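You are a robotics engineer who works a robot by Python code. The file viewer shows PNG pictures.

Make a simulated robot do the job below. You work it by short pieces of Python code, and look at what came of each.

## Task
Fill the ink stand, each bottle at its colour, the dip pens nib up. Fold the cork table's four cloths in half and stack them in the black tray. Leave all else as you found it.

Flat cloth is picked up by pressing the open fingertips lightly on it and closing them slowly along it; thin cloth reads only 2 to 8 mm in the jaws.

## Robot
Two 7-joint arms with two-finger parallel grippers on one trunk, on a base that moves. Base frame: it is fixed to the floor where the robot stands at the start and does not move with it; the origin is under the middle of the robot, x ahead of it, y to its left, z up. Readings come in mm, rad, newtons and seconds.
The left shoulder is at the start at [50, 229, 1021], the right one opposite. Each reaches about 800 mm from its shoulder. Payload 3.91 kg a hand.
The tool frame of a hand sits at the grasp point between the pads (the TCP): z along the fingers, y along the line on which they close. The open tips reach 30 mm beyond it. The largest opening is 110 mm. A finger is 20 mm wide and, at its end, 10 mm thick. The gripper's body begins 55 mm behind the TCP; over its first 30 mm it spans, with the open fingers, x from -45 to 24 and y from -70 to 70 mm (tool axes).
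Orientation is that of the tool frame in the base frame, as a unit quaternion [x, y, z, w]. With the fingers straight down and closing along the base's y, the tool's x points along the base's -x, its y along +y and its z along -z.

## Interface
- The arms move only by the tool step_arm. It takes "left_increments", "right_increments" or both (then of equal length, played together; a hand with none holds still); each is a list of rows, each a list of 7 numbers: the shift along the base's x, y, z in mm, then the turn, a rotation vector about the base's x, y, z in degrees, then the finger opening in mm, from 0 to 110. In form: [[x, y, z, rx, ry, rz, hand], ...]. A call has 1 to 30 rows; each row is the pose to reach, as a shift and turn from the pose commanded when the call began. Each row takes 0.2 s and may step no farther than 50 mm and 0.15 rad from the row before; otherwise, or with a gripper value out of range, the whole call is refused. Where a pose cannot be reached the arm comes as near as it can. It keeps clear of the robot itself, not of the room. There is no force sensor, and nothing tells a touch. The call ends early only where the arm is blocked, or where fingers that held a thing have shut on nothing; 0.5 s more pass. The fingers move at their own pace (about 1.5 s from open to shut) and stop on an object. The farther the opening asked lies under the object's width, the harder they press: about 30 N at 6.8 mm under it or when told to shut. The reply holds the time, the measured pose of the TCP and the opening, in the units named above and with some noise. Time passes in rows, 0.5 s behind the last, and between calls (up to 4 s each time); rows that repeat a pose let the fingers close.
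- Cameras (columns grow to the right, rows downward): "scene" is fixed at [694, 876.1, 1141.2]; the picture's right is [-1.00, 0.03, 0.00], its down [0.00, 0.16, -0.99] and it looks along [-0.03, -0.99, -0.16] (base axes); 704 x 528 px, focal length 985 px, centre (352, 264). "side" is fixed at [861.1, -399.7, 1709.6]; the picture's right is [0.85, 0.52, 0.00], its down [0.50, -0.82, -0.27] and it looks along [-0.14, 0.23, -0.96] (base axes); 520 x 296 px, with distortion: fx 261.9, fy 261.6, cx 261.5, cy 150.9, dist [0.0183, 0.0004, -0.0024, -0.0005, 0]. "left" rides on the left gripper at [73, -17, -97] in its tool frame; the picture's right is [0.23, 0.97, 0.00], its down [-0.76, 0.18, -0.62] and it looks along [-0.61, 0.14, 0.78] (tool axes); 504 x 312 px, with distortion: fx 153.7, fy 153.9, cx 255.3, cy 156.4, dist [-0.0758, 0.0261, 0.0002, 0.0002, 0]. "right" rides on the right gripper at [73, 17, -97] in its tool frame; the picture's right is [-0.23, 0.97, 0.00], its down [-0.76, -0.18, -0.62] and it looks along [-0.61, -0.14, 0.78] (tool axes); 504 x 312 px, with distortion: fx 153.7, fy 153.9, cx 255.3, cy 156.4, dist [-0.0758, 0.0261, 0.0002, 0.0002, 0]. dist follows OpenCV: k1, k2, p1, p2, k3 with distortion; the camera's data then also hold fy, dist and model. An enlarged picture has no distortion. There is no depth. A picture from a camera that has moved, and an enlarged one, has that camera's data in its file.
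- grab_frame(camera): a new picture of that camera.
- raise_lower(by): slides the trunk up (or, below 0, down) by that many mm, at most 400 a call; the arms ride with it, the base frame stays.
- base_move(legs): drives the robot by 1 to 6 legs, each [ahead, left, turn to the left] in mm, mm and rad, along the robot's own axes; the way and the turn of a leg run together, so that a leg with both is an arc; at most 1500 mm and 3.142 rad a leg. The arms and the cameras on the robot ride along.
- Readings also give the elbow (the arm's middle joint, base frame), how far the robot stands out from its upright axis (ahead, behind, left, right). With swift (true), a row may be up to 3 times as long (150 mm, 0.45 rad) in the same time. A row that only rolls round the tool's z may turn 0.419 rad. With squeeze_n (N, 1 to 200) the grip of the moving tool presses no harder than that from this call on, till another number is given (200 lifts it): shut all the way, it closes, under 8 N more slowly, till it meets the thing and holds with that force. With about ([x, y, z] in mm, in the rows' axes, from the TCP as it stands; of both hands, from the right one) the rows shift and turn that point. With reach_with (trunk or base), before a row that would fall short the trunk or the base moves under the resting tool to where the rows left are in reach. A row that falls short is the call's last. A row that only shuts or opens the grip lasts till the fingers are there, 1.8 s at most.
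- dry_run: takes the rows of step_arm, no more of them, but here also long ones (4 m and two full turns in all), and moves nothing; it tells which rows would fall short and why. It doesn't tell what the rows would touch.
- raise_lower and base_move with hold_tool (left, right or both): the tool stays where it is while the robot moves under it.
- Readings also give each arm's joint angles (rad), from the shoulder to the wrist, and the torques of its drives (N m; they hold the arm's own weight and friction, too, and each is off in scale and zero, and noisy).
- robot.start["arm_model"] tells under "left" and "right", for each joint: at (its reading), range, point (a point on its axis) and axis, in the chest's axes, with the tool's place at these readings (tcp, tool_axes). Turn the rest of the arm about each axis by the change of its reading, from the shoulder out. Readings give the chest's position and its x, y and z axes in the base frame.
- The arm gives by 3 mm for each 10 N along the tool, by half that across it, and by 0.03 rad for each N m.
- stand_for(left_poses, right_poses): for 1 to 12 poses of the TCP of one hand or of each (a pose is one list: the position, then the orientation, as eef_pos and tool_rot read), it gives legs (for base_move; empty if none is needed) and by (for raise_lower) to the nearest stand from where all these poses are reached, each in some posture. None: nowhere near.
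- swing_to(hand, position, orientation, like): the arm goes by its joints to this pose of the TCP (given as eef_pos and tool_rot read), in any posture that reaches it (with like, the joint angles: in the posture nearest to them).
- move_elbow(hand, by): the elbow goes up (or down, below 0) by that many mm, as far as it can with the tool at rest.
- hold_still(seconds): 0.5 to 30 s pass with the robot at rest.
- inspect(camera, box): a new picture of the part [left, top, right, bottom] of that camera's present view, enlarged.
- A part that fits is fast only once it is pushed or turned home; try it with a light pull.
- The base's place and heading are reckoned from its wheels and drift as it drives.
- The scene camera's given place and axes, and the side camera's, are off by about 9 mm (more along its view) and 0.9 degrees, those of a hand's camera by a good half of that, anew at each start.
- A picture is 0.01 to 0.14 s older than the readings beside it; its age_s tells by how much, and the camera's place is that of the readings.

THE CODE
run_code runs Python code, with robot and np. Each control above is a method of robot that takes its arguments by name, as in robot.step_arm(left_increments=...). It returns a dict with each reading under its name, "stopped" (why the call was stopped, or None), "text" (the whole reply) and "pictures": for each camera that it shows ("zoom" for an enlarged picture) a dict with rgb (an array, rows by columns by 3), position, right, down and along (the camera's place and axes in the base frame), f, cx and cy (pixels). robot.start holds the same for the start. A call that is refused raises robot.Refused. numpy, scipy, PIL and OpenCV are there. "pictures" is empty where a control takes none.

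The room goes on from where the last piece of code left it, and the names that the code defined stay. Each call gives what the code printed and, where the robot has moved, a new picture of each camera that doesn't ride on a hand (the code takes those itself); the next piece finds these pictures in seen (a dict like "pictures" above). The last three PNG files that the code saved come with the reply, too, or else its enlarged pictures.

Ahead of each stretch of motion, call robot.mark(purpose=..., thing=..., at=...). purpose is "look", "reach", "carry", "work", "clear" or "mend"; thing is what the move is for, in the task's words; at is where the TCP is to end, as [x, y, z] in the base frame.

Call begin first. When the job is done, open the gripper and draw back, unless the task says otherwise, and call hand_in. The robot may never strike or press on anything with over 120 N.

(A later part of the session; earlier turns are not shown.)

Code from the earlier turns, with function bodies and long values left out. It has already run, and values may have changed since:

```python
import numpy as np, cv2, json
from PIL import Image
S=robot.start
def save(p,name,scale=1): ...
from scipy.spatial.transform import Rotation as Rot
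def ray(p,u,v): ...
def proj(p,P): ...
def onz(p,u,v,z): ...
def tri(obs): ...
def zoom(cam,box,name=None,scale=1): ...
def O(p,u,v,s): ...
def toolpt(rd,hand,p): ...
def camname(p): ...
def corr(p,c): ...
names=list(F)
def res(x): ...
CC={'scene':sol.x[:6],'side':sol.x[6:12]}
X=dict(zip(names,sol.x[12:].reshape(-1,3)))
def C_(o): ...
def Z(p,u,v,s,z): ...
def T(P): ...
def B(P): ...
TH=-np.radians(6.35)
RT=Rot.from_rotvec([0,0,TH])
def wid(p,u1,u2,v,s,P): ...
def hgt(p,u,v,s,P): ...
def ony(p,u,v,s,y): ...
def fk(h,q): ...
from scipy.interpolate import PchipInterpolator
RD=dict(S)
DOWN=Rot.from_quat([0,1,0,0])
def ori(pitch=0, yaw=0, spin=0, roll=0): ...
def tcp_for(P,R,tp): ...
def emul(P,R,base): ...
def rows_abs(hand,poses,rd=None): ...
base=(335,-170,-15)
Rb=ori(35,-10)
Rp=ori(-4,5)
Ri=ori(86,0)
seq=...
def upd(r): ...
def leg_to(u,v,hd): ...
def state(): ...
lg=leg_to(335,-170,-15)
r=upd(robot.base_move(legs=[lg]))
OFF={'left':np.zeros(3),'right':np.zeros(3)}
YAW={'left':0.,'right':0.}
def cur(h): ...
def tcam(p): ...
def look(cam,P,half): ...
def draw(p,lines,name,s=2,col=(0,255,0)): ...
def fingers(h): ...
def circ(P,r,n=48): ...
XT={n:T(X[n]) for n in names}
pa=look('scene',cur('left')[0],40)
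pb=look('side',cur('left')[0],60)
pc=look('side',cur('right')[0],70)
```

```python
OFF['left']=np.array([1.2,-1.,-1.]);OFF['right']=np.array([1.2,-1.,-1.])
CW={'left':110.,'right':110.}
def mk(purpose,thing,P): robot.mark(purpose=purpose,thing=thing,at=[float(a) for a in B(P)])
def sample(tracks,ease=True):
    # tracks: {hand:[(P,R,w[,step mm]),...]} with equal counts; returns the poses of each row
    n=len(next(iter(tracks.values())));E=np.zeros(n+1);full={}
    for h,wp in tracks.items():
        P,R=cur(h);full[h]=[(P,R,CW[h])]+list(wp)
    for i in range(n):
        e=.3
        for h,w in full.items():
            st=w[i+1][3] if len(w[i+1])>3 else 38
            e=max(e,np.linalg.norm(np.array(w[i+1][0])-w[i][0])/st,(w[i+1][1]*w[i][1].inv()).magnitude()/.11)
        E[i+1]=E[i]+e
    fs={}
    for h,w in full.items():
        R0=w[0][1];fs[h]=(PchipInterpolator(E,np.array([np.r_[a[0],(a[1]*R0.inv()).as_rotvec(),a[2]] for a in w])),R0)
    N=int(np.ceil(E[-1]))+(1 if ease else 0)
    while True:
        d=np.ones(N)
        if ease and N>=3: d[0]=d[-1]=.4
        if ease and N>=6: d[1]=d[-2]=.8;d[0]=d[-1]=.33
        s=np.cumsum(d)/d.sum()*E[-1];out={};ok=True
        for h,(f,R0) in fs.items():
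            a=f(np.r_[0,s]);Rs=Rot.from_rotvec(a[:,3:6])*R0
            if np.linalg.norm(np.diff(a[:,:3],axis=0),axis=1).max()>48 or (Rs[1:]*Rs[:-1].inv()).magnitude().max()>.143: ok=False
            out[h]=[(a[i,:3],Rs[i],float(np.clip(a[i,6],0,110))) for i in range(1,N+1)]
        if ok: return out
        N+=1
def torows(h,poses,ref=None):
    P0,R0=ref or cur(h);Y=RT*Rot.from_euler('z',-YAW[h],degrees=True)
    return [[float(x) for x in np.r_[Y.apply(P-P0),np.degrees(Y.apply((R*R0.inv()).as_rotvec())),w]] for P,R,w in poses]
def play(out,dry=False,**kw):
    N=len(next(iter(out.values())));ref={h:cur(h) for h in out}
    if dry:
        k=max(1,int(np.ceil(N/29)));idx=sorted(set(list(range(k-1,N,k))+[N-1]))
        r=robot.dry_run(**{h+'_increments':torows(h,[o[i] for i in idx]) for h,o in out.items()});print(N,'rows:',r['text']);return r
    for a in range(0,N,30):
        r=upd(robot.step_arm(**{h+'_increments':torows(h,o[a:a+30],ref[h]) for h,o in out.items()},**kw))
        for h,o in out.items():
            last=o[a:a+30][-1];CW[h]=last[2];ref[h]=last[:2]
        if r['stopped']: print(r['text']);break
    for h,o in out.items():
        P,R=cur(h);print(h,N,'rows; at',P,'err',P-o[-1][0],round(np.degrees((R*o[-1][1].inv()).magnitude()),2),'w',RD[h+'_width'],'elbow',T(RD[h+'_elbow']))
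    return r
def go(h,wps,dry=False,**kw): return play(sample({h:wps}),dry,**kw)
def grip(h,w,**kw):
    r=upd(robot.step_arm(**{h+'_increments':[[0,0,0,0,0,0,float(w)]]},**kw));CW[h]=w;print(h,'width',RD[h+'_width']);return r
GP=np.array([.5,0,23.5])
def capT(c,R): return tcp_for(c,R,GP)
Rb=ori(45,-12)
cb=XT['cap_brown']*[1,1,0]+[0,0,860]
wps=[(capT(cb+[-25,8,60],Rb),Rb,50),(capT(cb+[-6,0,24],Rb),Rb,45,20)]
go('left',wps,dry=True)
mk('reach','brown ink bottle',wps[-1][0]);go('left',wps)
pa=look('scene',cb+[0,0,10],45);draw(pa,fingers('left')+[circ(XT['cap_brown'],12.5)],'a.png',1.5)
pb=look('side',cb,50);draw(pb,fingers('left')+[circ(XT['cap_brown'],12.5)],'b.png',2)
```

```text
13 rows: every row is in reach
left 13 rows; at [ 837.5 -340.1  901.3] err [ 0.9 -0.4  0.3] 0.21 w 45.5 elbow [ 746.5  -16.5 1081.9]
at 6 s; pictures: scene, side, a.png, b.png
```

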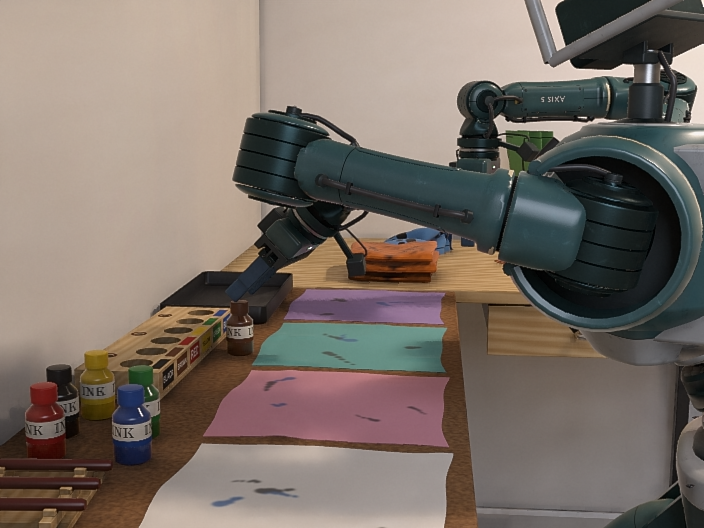

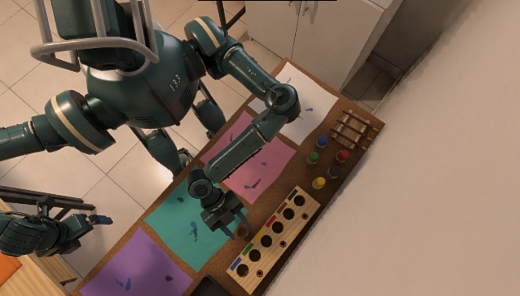

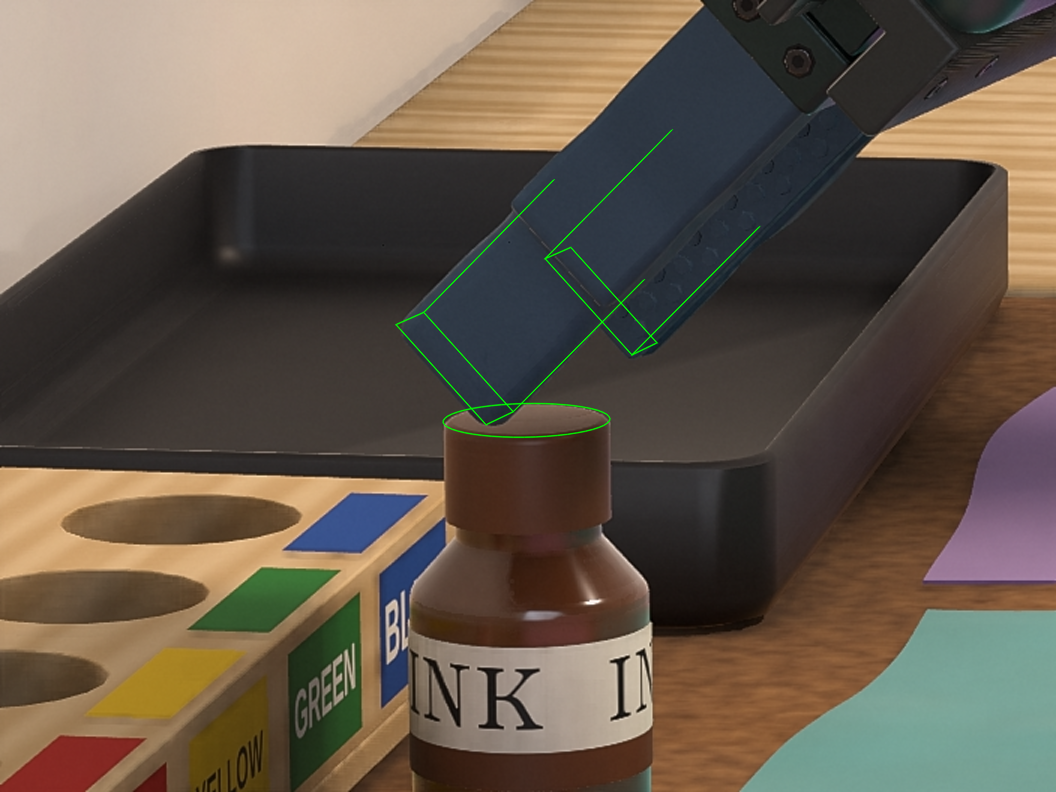

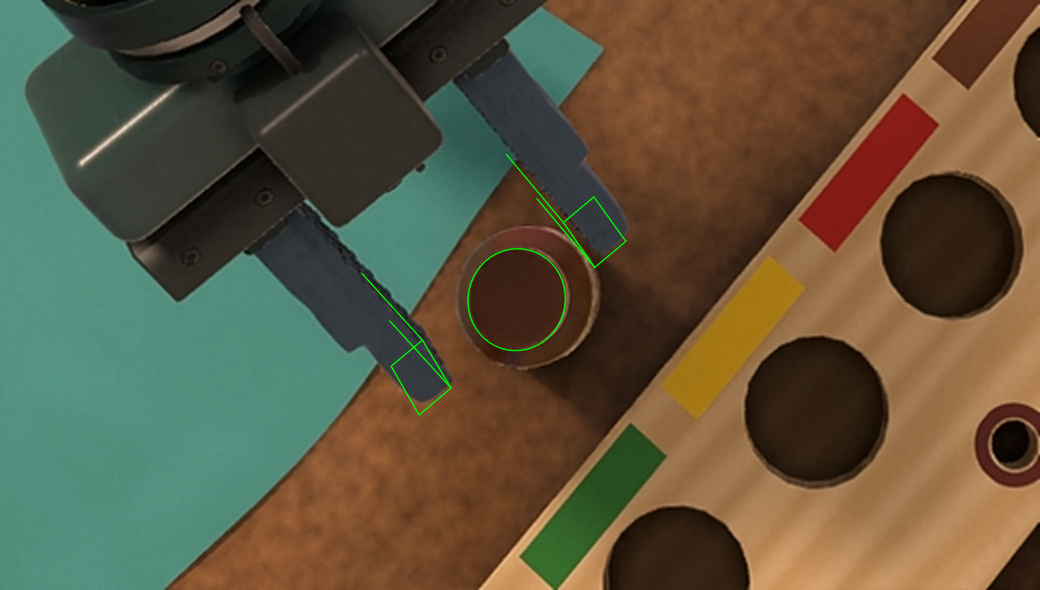

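```python
OFF['left']=np.array([1.2,-.3,-1.])
def pick_bottle(col,R):
    c=XT['cap_'+col]*[1,1,0]+[0,0,860]
    mk('reach',col+' ink bottle',capT(c,R));go('left',[(capT(c,R),R,42,12)]);grip('left',0,squeeze_n=20)
    P,Rn=cur('left');return Rn.inv().apply(c-P)
def bottle_lines(c):
    return [circ(c+[0,0,7.3],12.5),circ(c+[0,0,-20],18.1),circ(c+[0,0,-62],18.1)]
def check_hover(col):
    P,R=cur('left');c=P+R.apply(GP);hh=XT['h_'+col]
    global pa,pb
    pa=look('scene',c-[0,0,35],52);draw(pa,bottle_lines(c)+[circ(hh,19.4)],'a.png',1.5)
    pb=look('side',c,45);draw(pb,bottle_lines(c)[:2]+fingers('left'),'b.png',2);print('cap centre by arm',c,'hole',hh)
print(pick_bottle('brown',Rb))
hh=XT['h_brown']*[1,1,0]
wps=[(capT(cb+[2,3,38],Rb),Rb,0,20),(capT(hh+[-35,-50,925],Rb),Rb,0),(capT(hh+[0,0,914],Rb),Rb,0,25),(capT(hh+[0,0,902],Rb),Rb,0,12)]
mk('carry','brown ink bottle',capT(hh+[0,0,865],Rb));go('left',wps);check_hover('brown')
```

```text
left 4 rows; at [ 842.4 -339.6  876.8] err [-0.3  0.1 -0.2] 0.38 w 42.6 elbow [ 748.7  -19.4 1069. ]
left width 24.2
[ 0.7  0.9 24.5]
left 9 rows; at [ 926.6 -200.9  917.2] err [ 1.2  0.5 -1.8] 0.4 w 24.2 elbow [ 740.1  120.6 1080.1]
cap centre by arm [ 942.5 -204.1  900.2] hole [ 941.2 -204.8  831.2]
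at 10 s; pictures: scene, side, a.png, b.png
```

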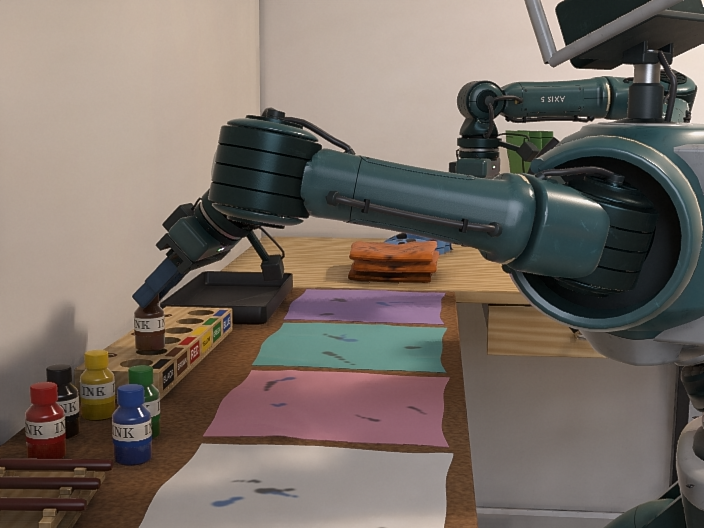

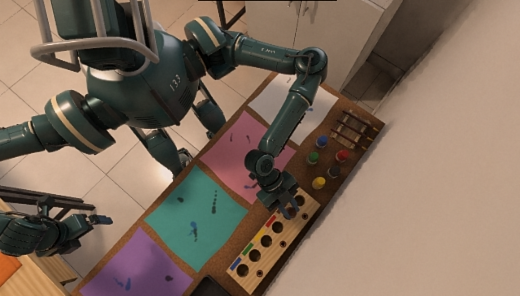

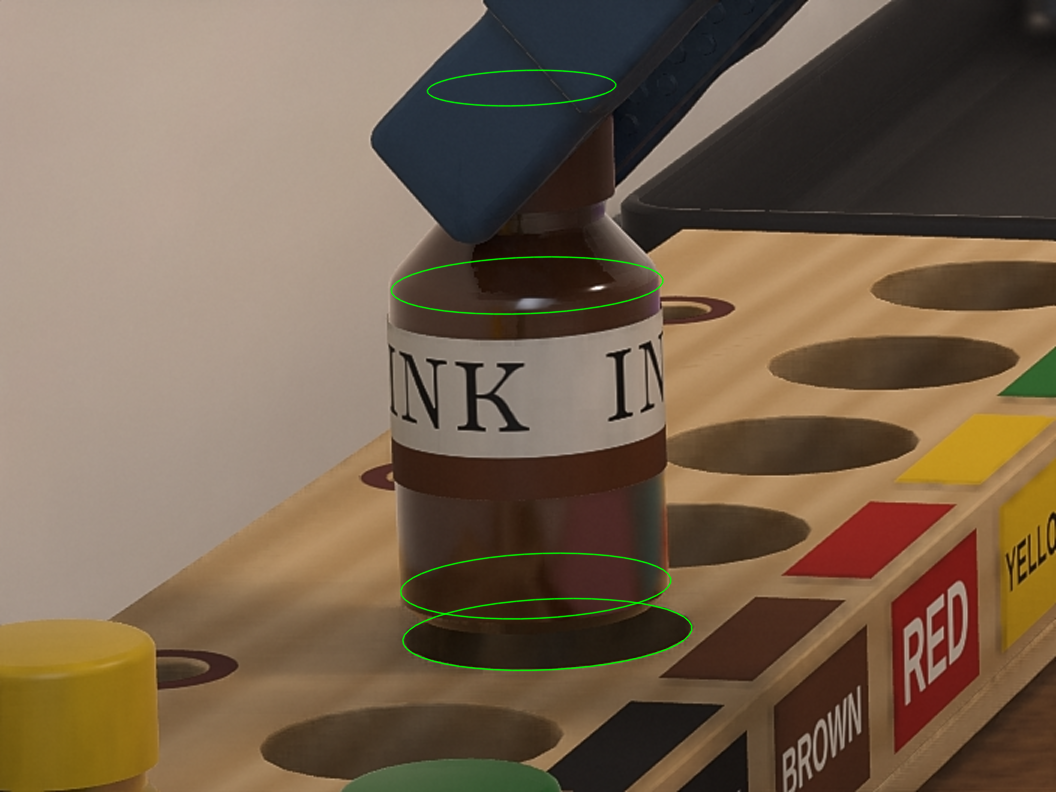

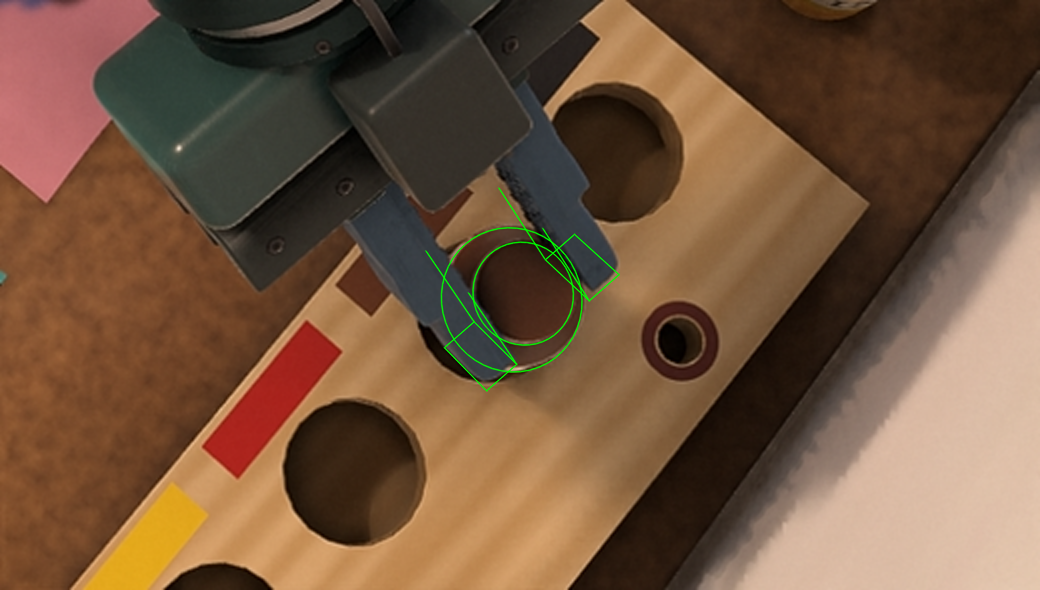

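```python
def lower_bottle(col,R,d=(0,0),zend=865):
    # d: seen minus modelled place of the bottle
    hh=XT['h_'+col]*[1,1,0]-[d[0],d[1],0];P,Rn=cur('left');z=(P+Rn.apply(GP))[2]
    mk('carry',col+' ink bottle',capT(hh+[0,0,zend],R))
    go('left',[(capT(hh+[0,0,z-2],R),R,0,2.5),(capT(hh+[0,0,889],R),R,0,6),(capT(hh+[0,0,zend],R),R,0,10)])
lower_bottle('brown',Rb,(.3,.3));check_hover('brown');print(RD['left_joint torques'])
```

```text
left 7 rows; at [ 924.2 -201.9  885.2] err [-0.9 -0.2  3.2] 0.61 w 24.2 elbow [ 743.3  121.  1062.9]
cap centre by arm [ 940.2 -205.4  868.4] hole [ 941.2 -204.8  831.2]
[15.28, -1.88, 6.64, -0.17, -0.18, -0.01, 0.17]
at 12 s; pictures: scene, side, a.png, b.png
```

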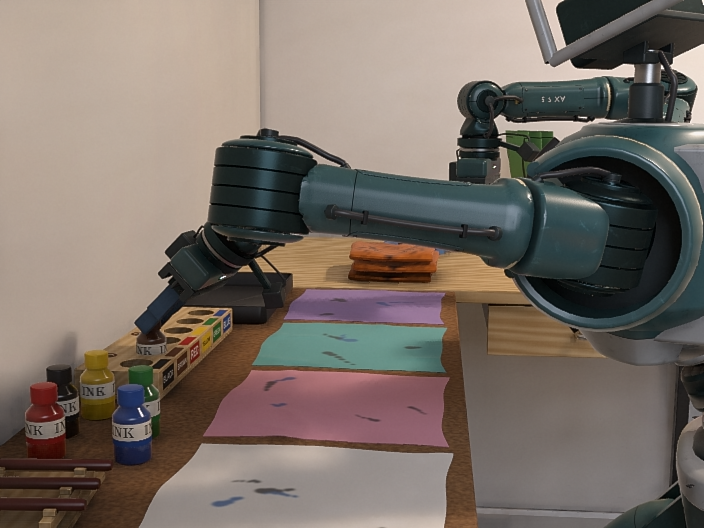

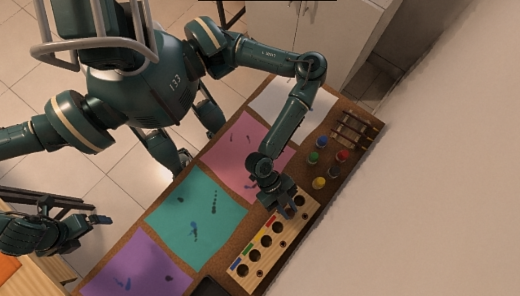

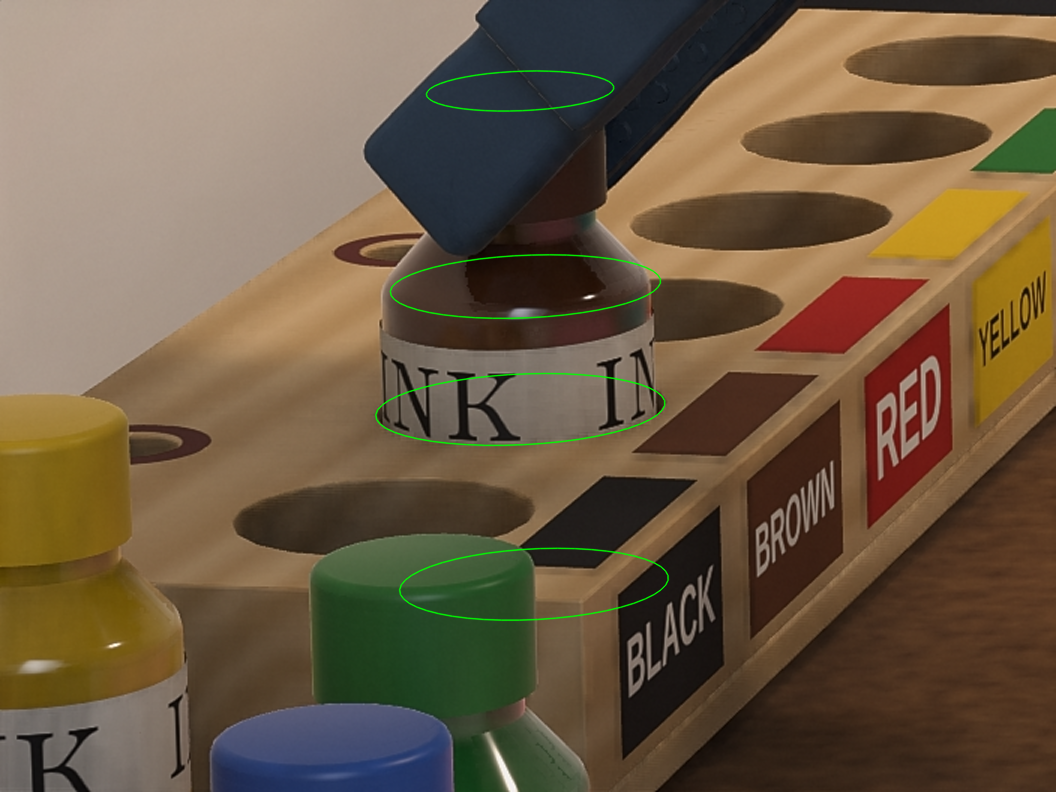

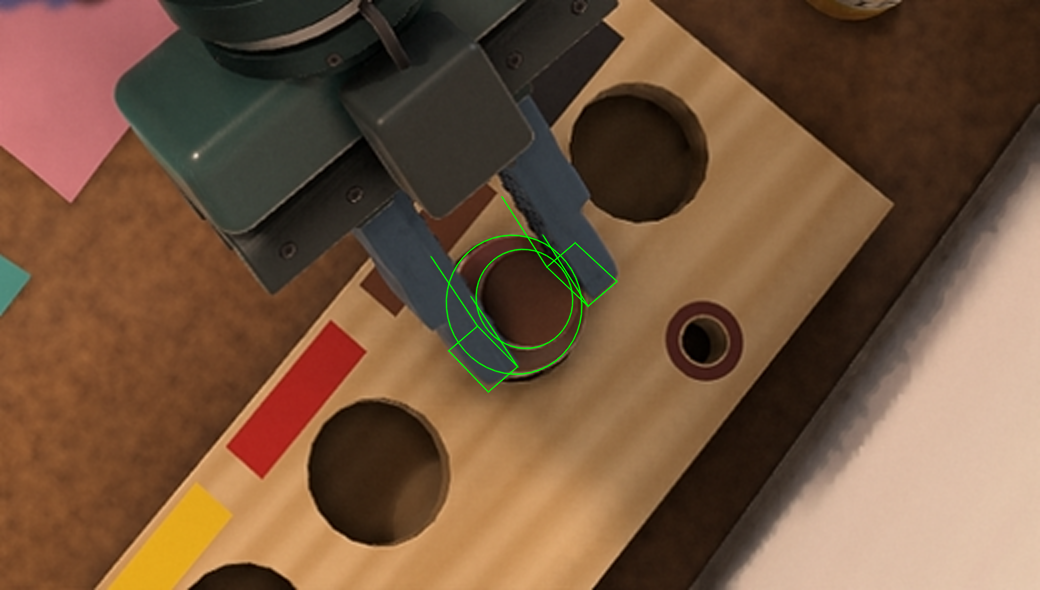

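```python
CMD={}
def told(h): return T(RD[h+'_eef_pos']),RT.inv()*Rot.from_quat(RD[h+'_tool_rot'])
def sync(h,e=(0,0,0)):
    P,R=told(h);CMD[h]=(P-np.array(e),R)
sync('left',(-.3,-.4,2.5));sync('right')
def cmd(h): return CMD[h][0]+OFF[h],Rot.from_euler('z',YAW[h],degrees=True)*CMD[h][1]
_sample_src=sample
def sample2(tracks,fine=False,ease=True):
    global cur
    keep=cur
    if not fine: cur=cmd
    try: return _sample_src(tracks,ease)
    finally: cur=keep
def play(out,dry=False,fine=False,**kw):
    N=len(next(iter(out.values())));ref={h:(cur(h) if fine else cmd(h)) for h in out}
    if dry:
        k=max(1,int(np.ceil(N/29)));idx=sorted(set(list(range(k-1,N,k))+[N-1]))
        r=robot.dry_run(**{h+'_increments':torows(h,[o[i] for i in idx],ref[h]) for h,o in out.items()});print(N,'rows:',r['text']);return r
    for a in range(0,N,30):
        rows={h:torows(h,o[a:a+30],ref[h]) for h,o in out.items()}
        r=upd(robot.step_arm(**{h+'_increments':x for h,x in rows.items()},**kw))
        for h,o in out.items():
            last=o[a:a+30][-1];CW[h]=last[2];ref[h]=last[:2];x=np.array(rows[h][-1])
            CMD[h]=(CMD[h][0]+T(x[:3]),Rot.from_rotvec(T(np.radians(x[3:6])))*CMD[h][1])
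        if r['stopped']:
            print(r['text'])
            for h in out: sync(h)
            raise RuntimeError('stopped')
    for h,o in out.items():
        P,R=cur(h);print(h,N,'rows; at',P,'err',P-o[-1][0],'lag',told(h)[0]-CMD[h][0],round(np.degrees((R*o[-1][1].inv()).magnitude()),2),'w',RD[h+'_width'],'elbow',T(RD[h+'_elbow']))
    return r
def go(h,wps,dry=False,fine=False,**kw): return play(sample2({h:wps},fine),dry,fine,**kw)
def lower_bottle(col,R,d=(0,0),zend=867.3):
    hh=XT['h_'+col]*[1,1,0]-[d[0],d[1],0];P,Rn=cur('left');z=(P+Rn.apply(GP))[2]
    mk('carry',col+' ink bottle',capT(hh+[0,0,zend],R))
    go('left',[(capT(hh+[0,0,z-2],R),R,0,2.5),(capT(hh+[0,0,889],R),R,0,6),(capT(hh+[0,0,zend],R),R,0,10)],fine=True)
def next_bottle(prev,Rp,col,R,check=False):
    hh=XT['h_'+prev]*[1,1,0];c=XT['cap_'+col]*[1,1,0]
    mk('clear',prev+' ink bottle',capT(hh+[-10,0,905],Rp));grip('left',40)
    wps=[(capT(hh+[-8,0,897],Rp),Rp,42,20),((capT(hh+[-45,0,935],Rp)+capT(c+[-45,0,935],R))/2,R,45),(capT(c+[-14,0,905],R),R,45),(capT(c+[-4,0,882],R),R,45,18)]
    if not check: wps.append((capT(c+[0,0,860],R),R,42,12))
    mk('reach',col+' ink bottle',wps[-1][0]);go('left',wps)
def check_pick(col):
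    global pa,pb
    c=XT['cap_'+col]
    pa=look('scene',c,45);draw(pa,fingers('left')+[circ(c,12.5)],'a.png',1.5)
    pb=look('side',c,50);draw(pb,fingers('left')+[circ(c,12.5)],'b.png',2)
next_bottle('brown',Rb,'blue',Rb,True);check_pick('blue')
```

```text
left width 40.3
left 13 rows; at [863.3  67.4 898.8] err [-0.3  0.  -0.2] lag [-0.3  0.  -0.2] 0.27 w 46.3 elbow [ 545.7  331.4 1021. ]
at 16 s; pictures: scene, side, a.png, b.png
```

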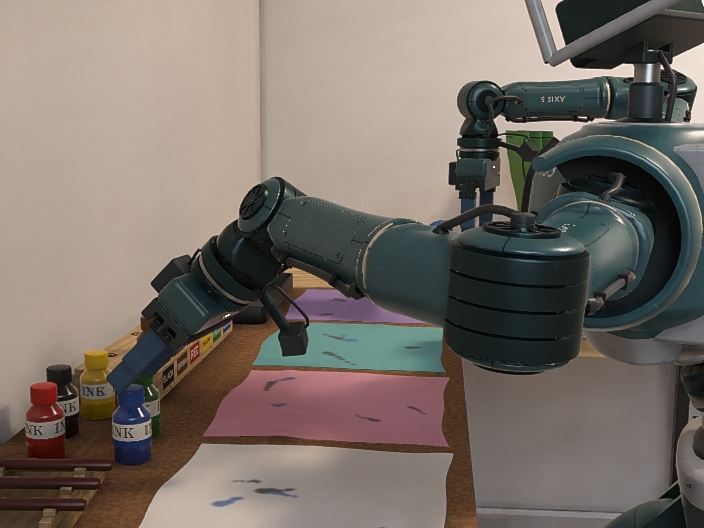

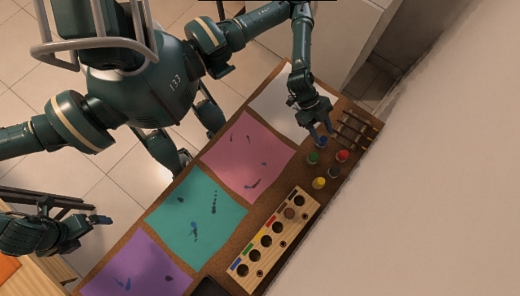

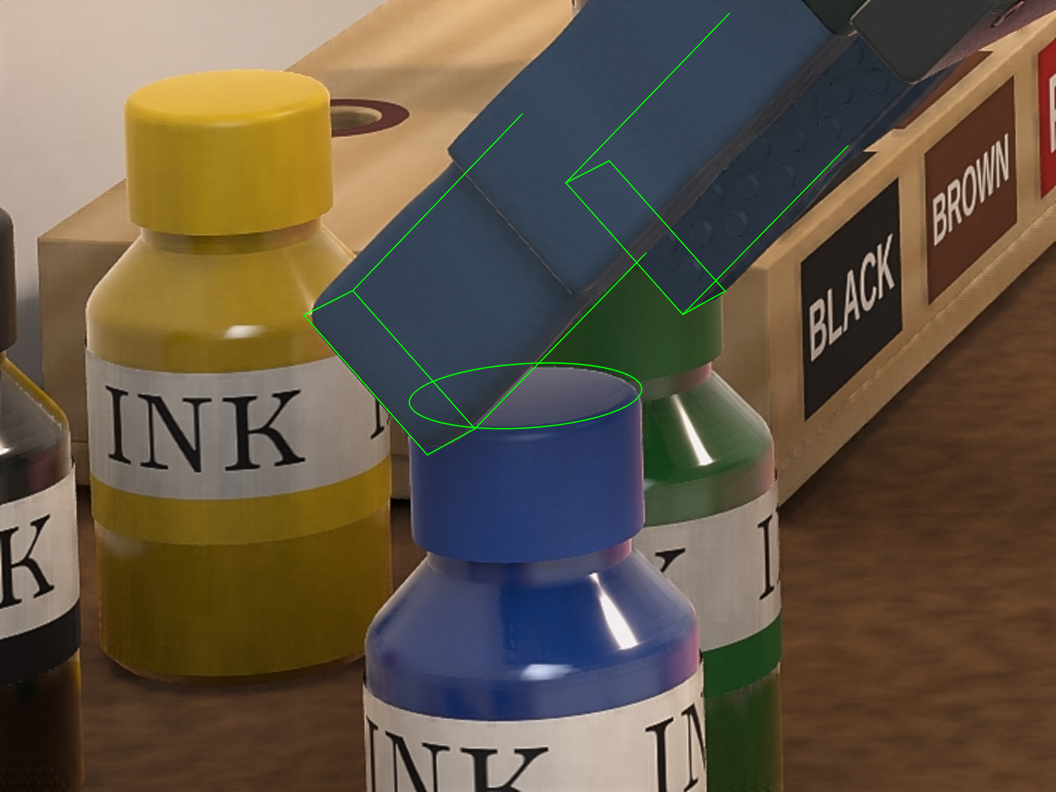

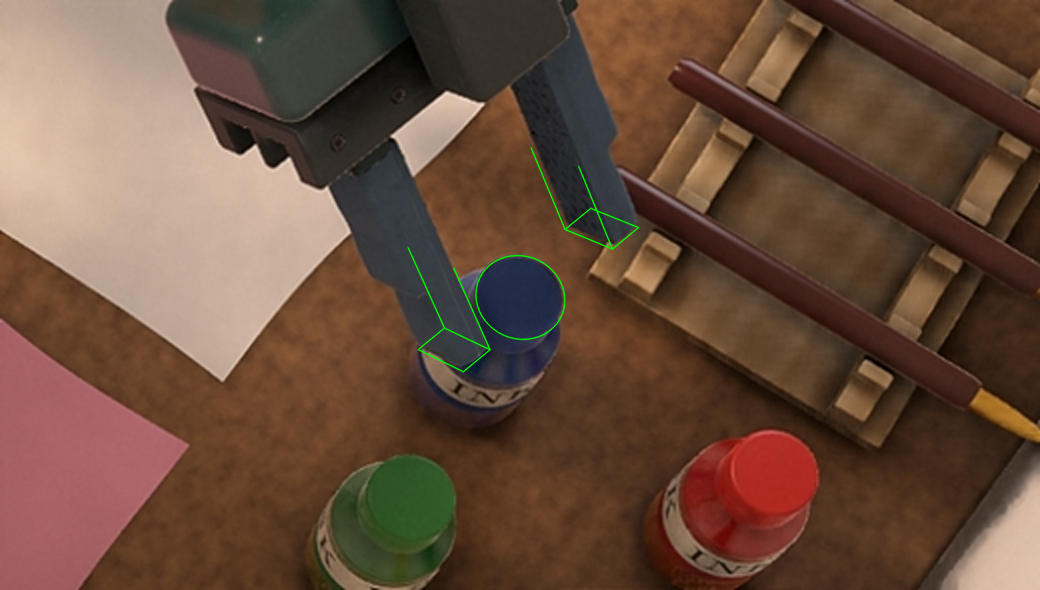

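```python
def carry_bottle(col,Rp,R,mid,dry=False):
    c=XT['cap_'+col]*[1,1,0];hh=XT['h_'+col]*[1,1,0]
    wps=[(capT(c+[-2,0,905],Rp),Rp,0,22)]+[(capT(m,R if i else Rp),R if i else Rp,0) for i,m in enumerate(mid)]+[(capT(hh+[0,0,918],R),R,0,22),(capT(hh+[0,0,903],R),R,0,12)]
    if not dry: mk('carry',col+' ink bottle',capT(hh+[0,0,867],R))
    go('left',wps,dry=dry)
Rb2=ori(45,-20)
mid=[[868,30,952],[875,-200,955],[920,-405,942]]
carry_bottle('blue',Rb,Rb2,mid,True)
print(pick_bottle('blue',Rb))
carry_bottle('blue',Rb,Rb2,mid);check_hover('blue')
```

```text
19 rows: every row is in reach
left 3 rows; at [867.4  66.9 876.6] err [-0.2 -0.4 -0.4] lag [-0.2 -0.4 -0.4] 0.34 w 43.2 elbow [ 548.8  329.8 1020.9]
left width 24.7
[ 0.9  0.6 24. ]
left 20 rows; at [ 917.4 -423.8  919.6] err [ 0.2 -0.3 -0.4] lag [ 0.2 -0.3 -0.4] 0.55 w 24.7 elbow [ 728.8  -83.8 1072.9]
cap centre by arm [ 932.5 -429.3  902.5] hole [ 932.4 -429.   831.3]
at 23 s; pictures: scene, side, a.png, b.png
```

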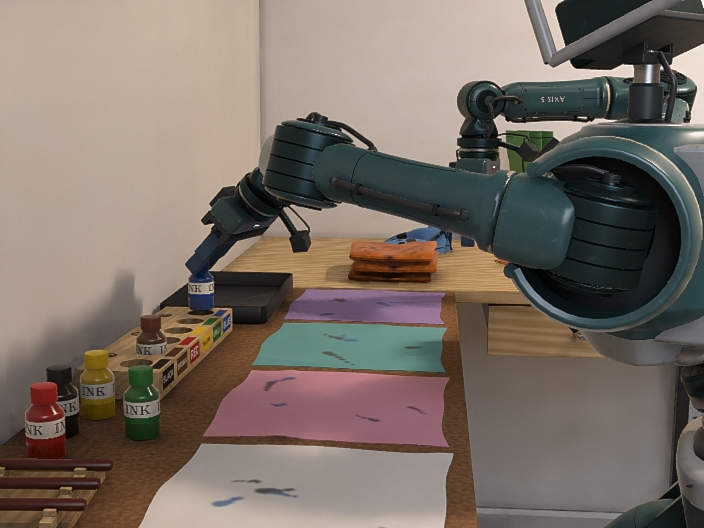

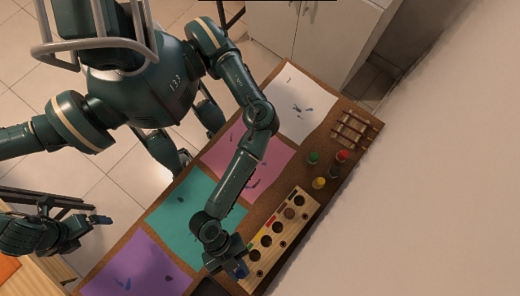

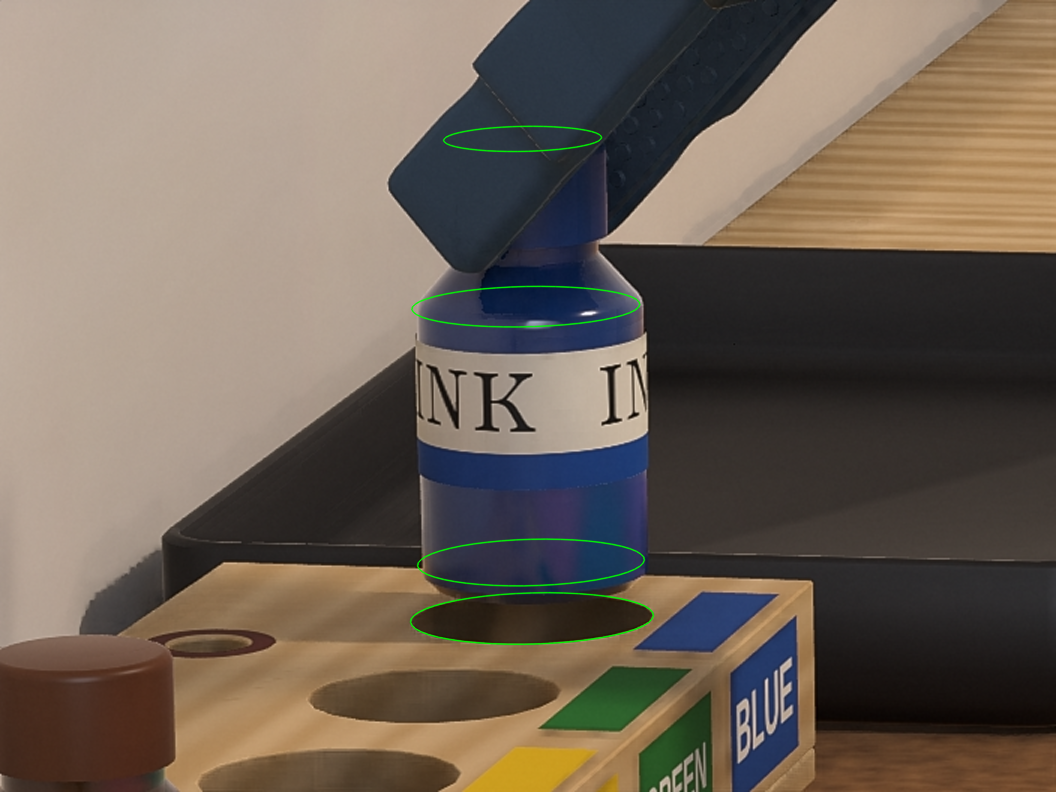

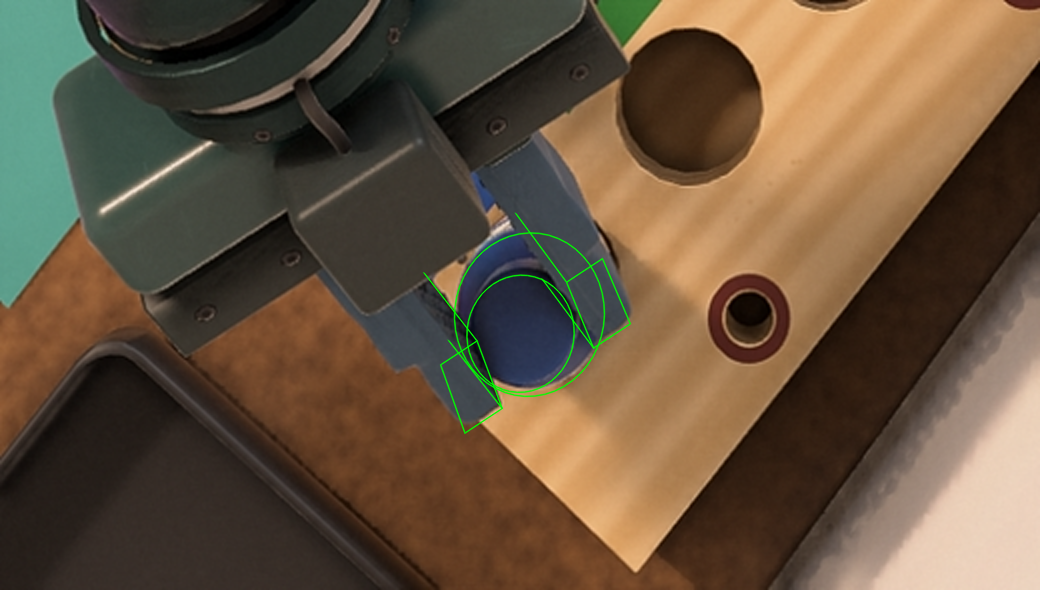

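```python
lower_bottle('blue',Rb2,(-.4,.7))
def seated(zend=867.3):
    P,R=cur('left');z=(P+R.apply(GP))[2];print('cap centre z',round(z,1));assert z<zend+3
seated()
def grab(col):
    grip('left',0,squeeze_n=20);assert 22<RD['left_width']<27
next_bottle('blue',Rb2,'green',Rb);grab('green')
carry_bottle('green',Rb,Rb2,[[878,-45,935],[878,-220,948],[915,-350,938]]);check_hover('green')
```

```text
left 6 rows; at [ 917.9 -424.5  885.3] err [ 0.4 -0.3  1. ] lag [ 0.6 -0.6  0.7] 0.16 w 24.7 elbow [ 729.9  -85.8 1056.9]
cap centre z 868.3
left width 39.5
left 19 rows; at [877.8   0.2 876.8] err [ 0.1 -0.3 -0.2] lag [ 0.1 -0.3 -0.2] 0.26 w 42.6 elbow [ 615.   296.8 1041.1]
left width 24.4
left 16 rows; at [ 919.2 -367.5  920. ] err [-0.2 -0.2  0. ] lag [-0.2 -0.2  0. ] 0.24 w 24.4 elbow [ 744.4  -26.  1083.2]
cap centre by arm [ 934.5 -373.   903. ] hole [ 934.7 -372.9  831.3]
at 34 s; pictures: scene, side, a.png, b.png
```

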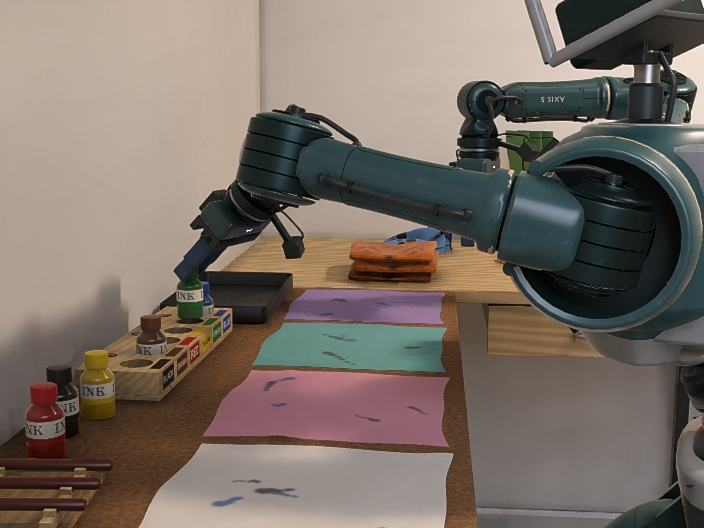

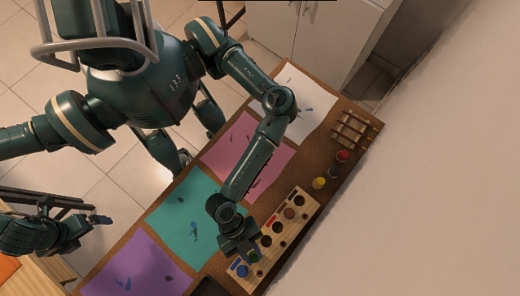

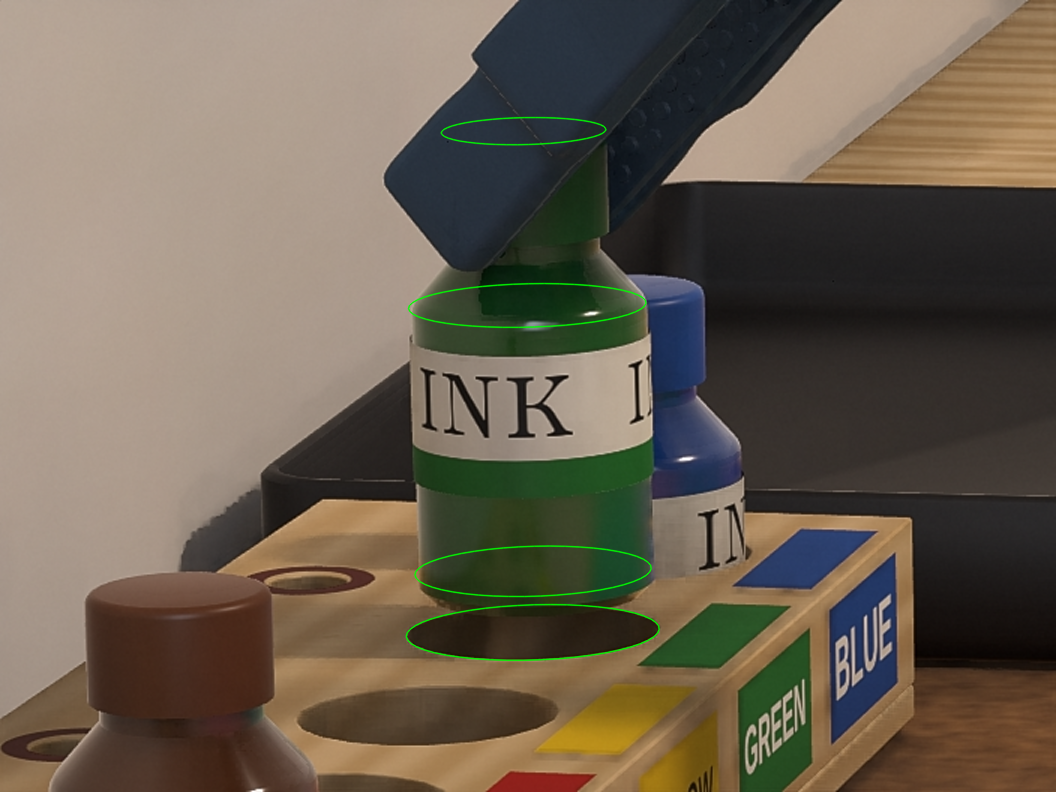

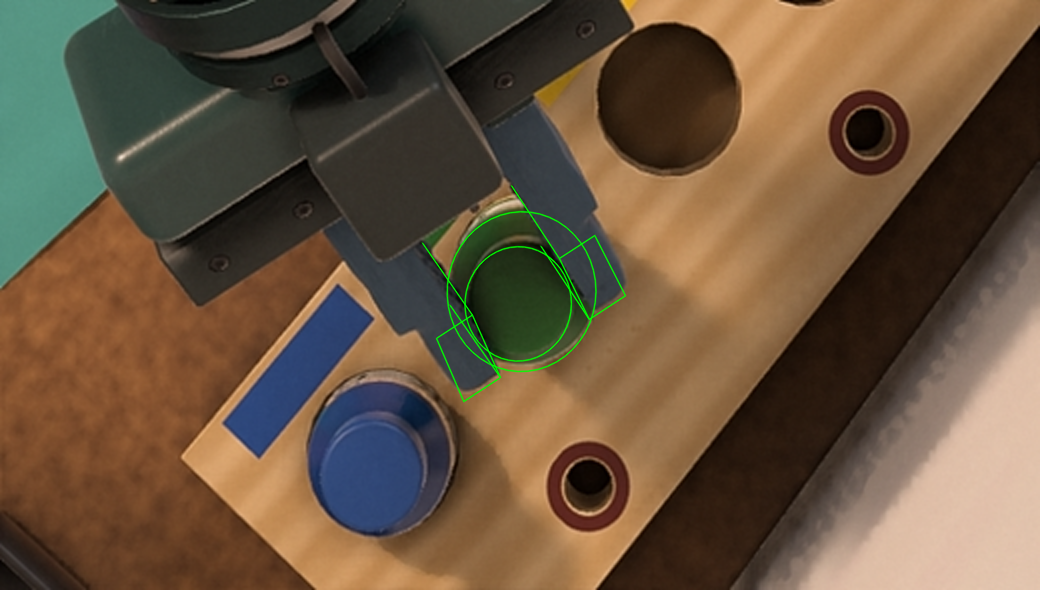

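```python
lower_bottle('green',Rb2,(-.3,.7),867.6);seated()
def carry_in(col,Rp,R,mid,d=(-.3,.6)):
    c=XT['cap_'+col]*[1,1,0];hh=XT['h_'+col]*[1,1,0]-[d[0],d[1],0]
    wps=[(capT(c+[-2,0,905],Rp),Rp,0,22)]+[(capT(m,R if i else Rp),R if i else Rp,0) for i,m in enumerate(mid)]
    wps+=[(capT(hh+[0,0,932],R),R,0,20),(capT(hh+[0,0,903],R),R,0,12),(capT(hh+[0,0,890],R),R,0,6),(capT(hh+[0,0,867.6],R),R,0,9)]
    mk('carry',col+' ink bottle',wps[-1][0]);go('left',wps);seated()
next_bottle('green',Rb2,'yellow',Rb);grab('yellow')
carry_in('yellow',Rb,Rb,[[945,-95,948],[925,-205,960],[933,-300,955]]);check_hover('yellow')
```

```text
left 7 rows; at [ 919.8 -367.8  885.4] err [0.1 0.2 0.8] lag [-0.1  0.   0.9] 0.35 w 24.4 elbow [ 747.6  -28.5 1066. ]
cap centre z 868.3
left width 40.3
left 16 rows; at [943.3 -55.4 877.4] err [-0.3  0.8  0.4] lag [-0.3  0.8  0.4] 0.39 w 43.4 elbow [ 679.7  239.6 1056.9]
left width 23.9
left 19 rows; at [ 921.4 -313.7  886. ] err [0.1 0.5 1.4] lag [0.1 0.5 1.4] 0.36 w 23.9 elbow [ 750.7    8.  1077. ]
cap centre z 868.9
cap centre by arm [ 937.2 -317.2  868.9] hole [ 936.9 -317.   831.3]
at 45 s; pictures: scene, side, a.png, b.png
```

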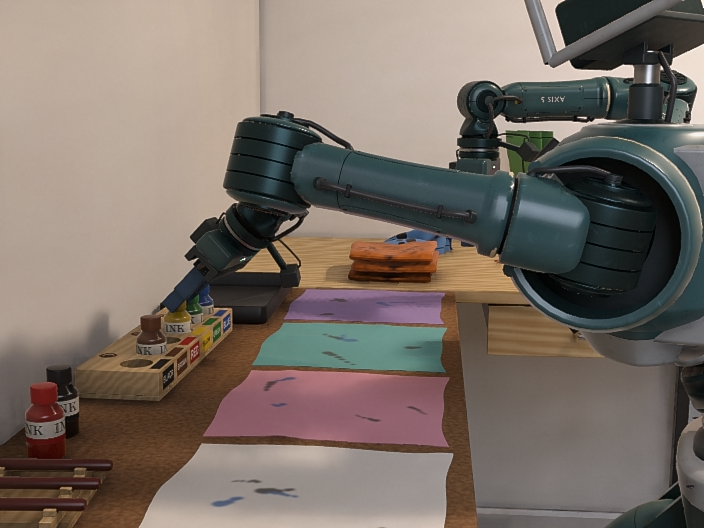

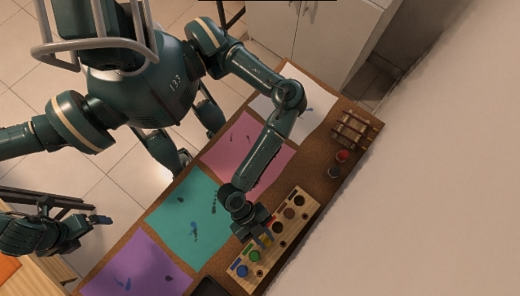

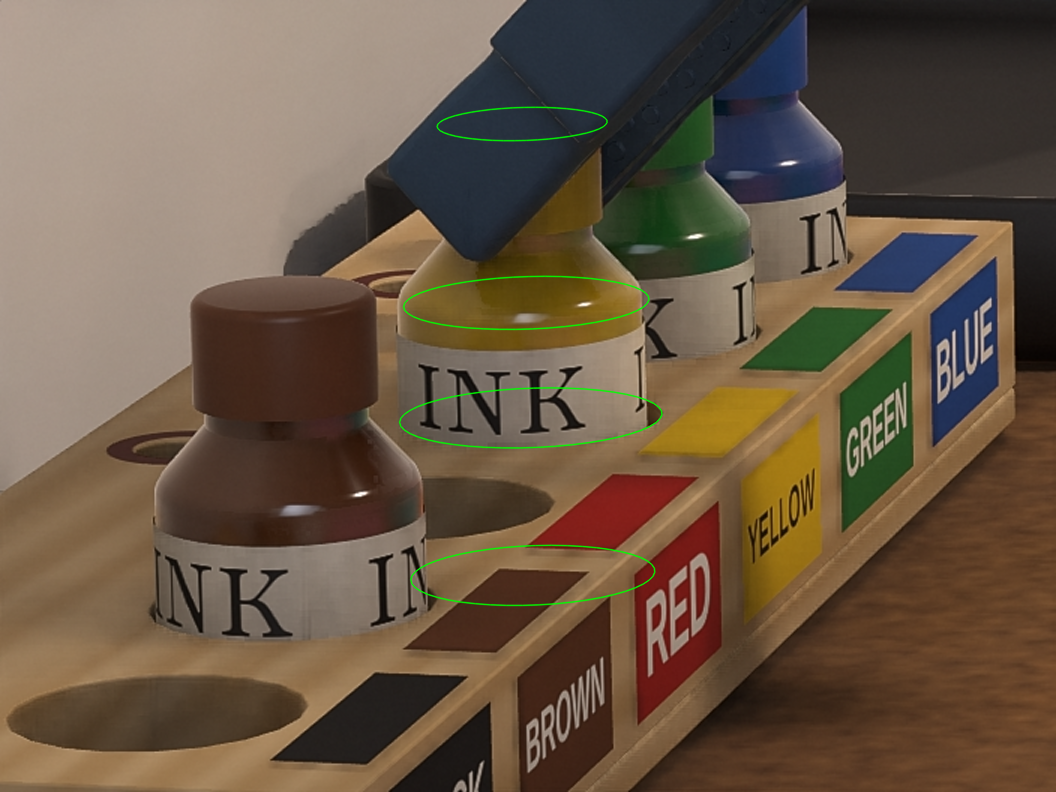

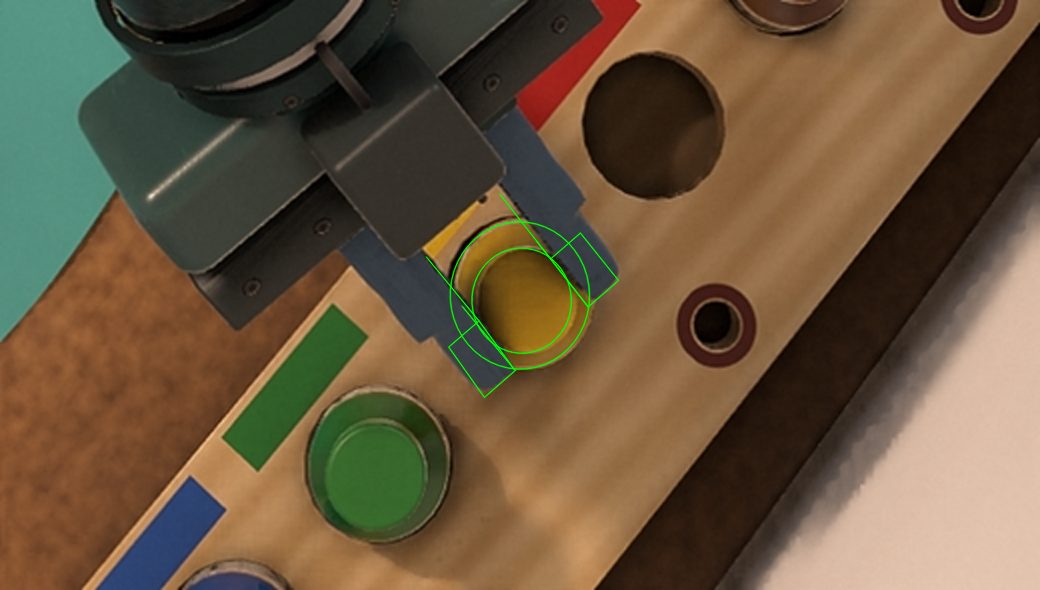

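```python
next_bottle('yellow',Rb,'red',Rb);grab('red')
Rb3=ori(45,-6)
carry_in('red',Rb,Rb3,[[950,40,952],[925,-130,962],[936,-245,958]],(.6,.5));check_hover('red')
```

```text
left width 40.0
left 18 rows; at [951.9  69.4 877.1] err [-0.4  0.4  0.1] lag [-0.4  0.4  0.1] 0.4 w 42.9 elbow [ 603.1  304.6 1038.8]
left width 24.2
left 21 rows; at [ 921.8 -259.6  885.7] err [-0.4  0.   1.1] lag [-0.4  0.   1.1] 0.32 w 24.2 elbow [ 751.4   47.4 1083.9]
cap centre z 868.7
cap centre by arm [ 937.9 -261.3  868.7] hole [ 939.  -260.8  831.3]
at 56 s; pictures: scene, side, a.png, b.png
```

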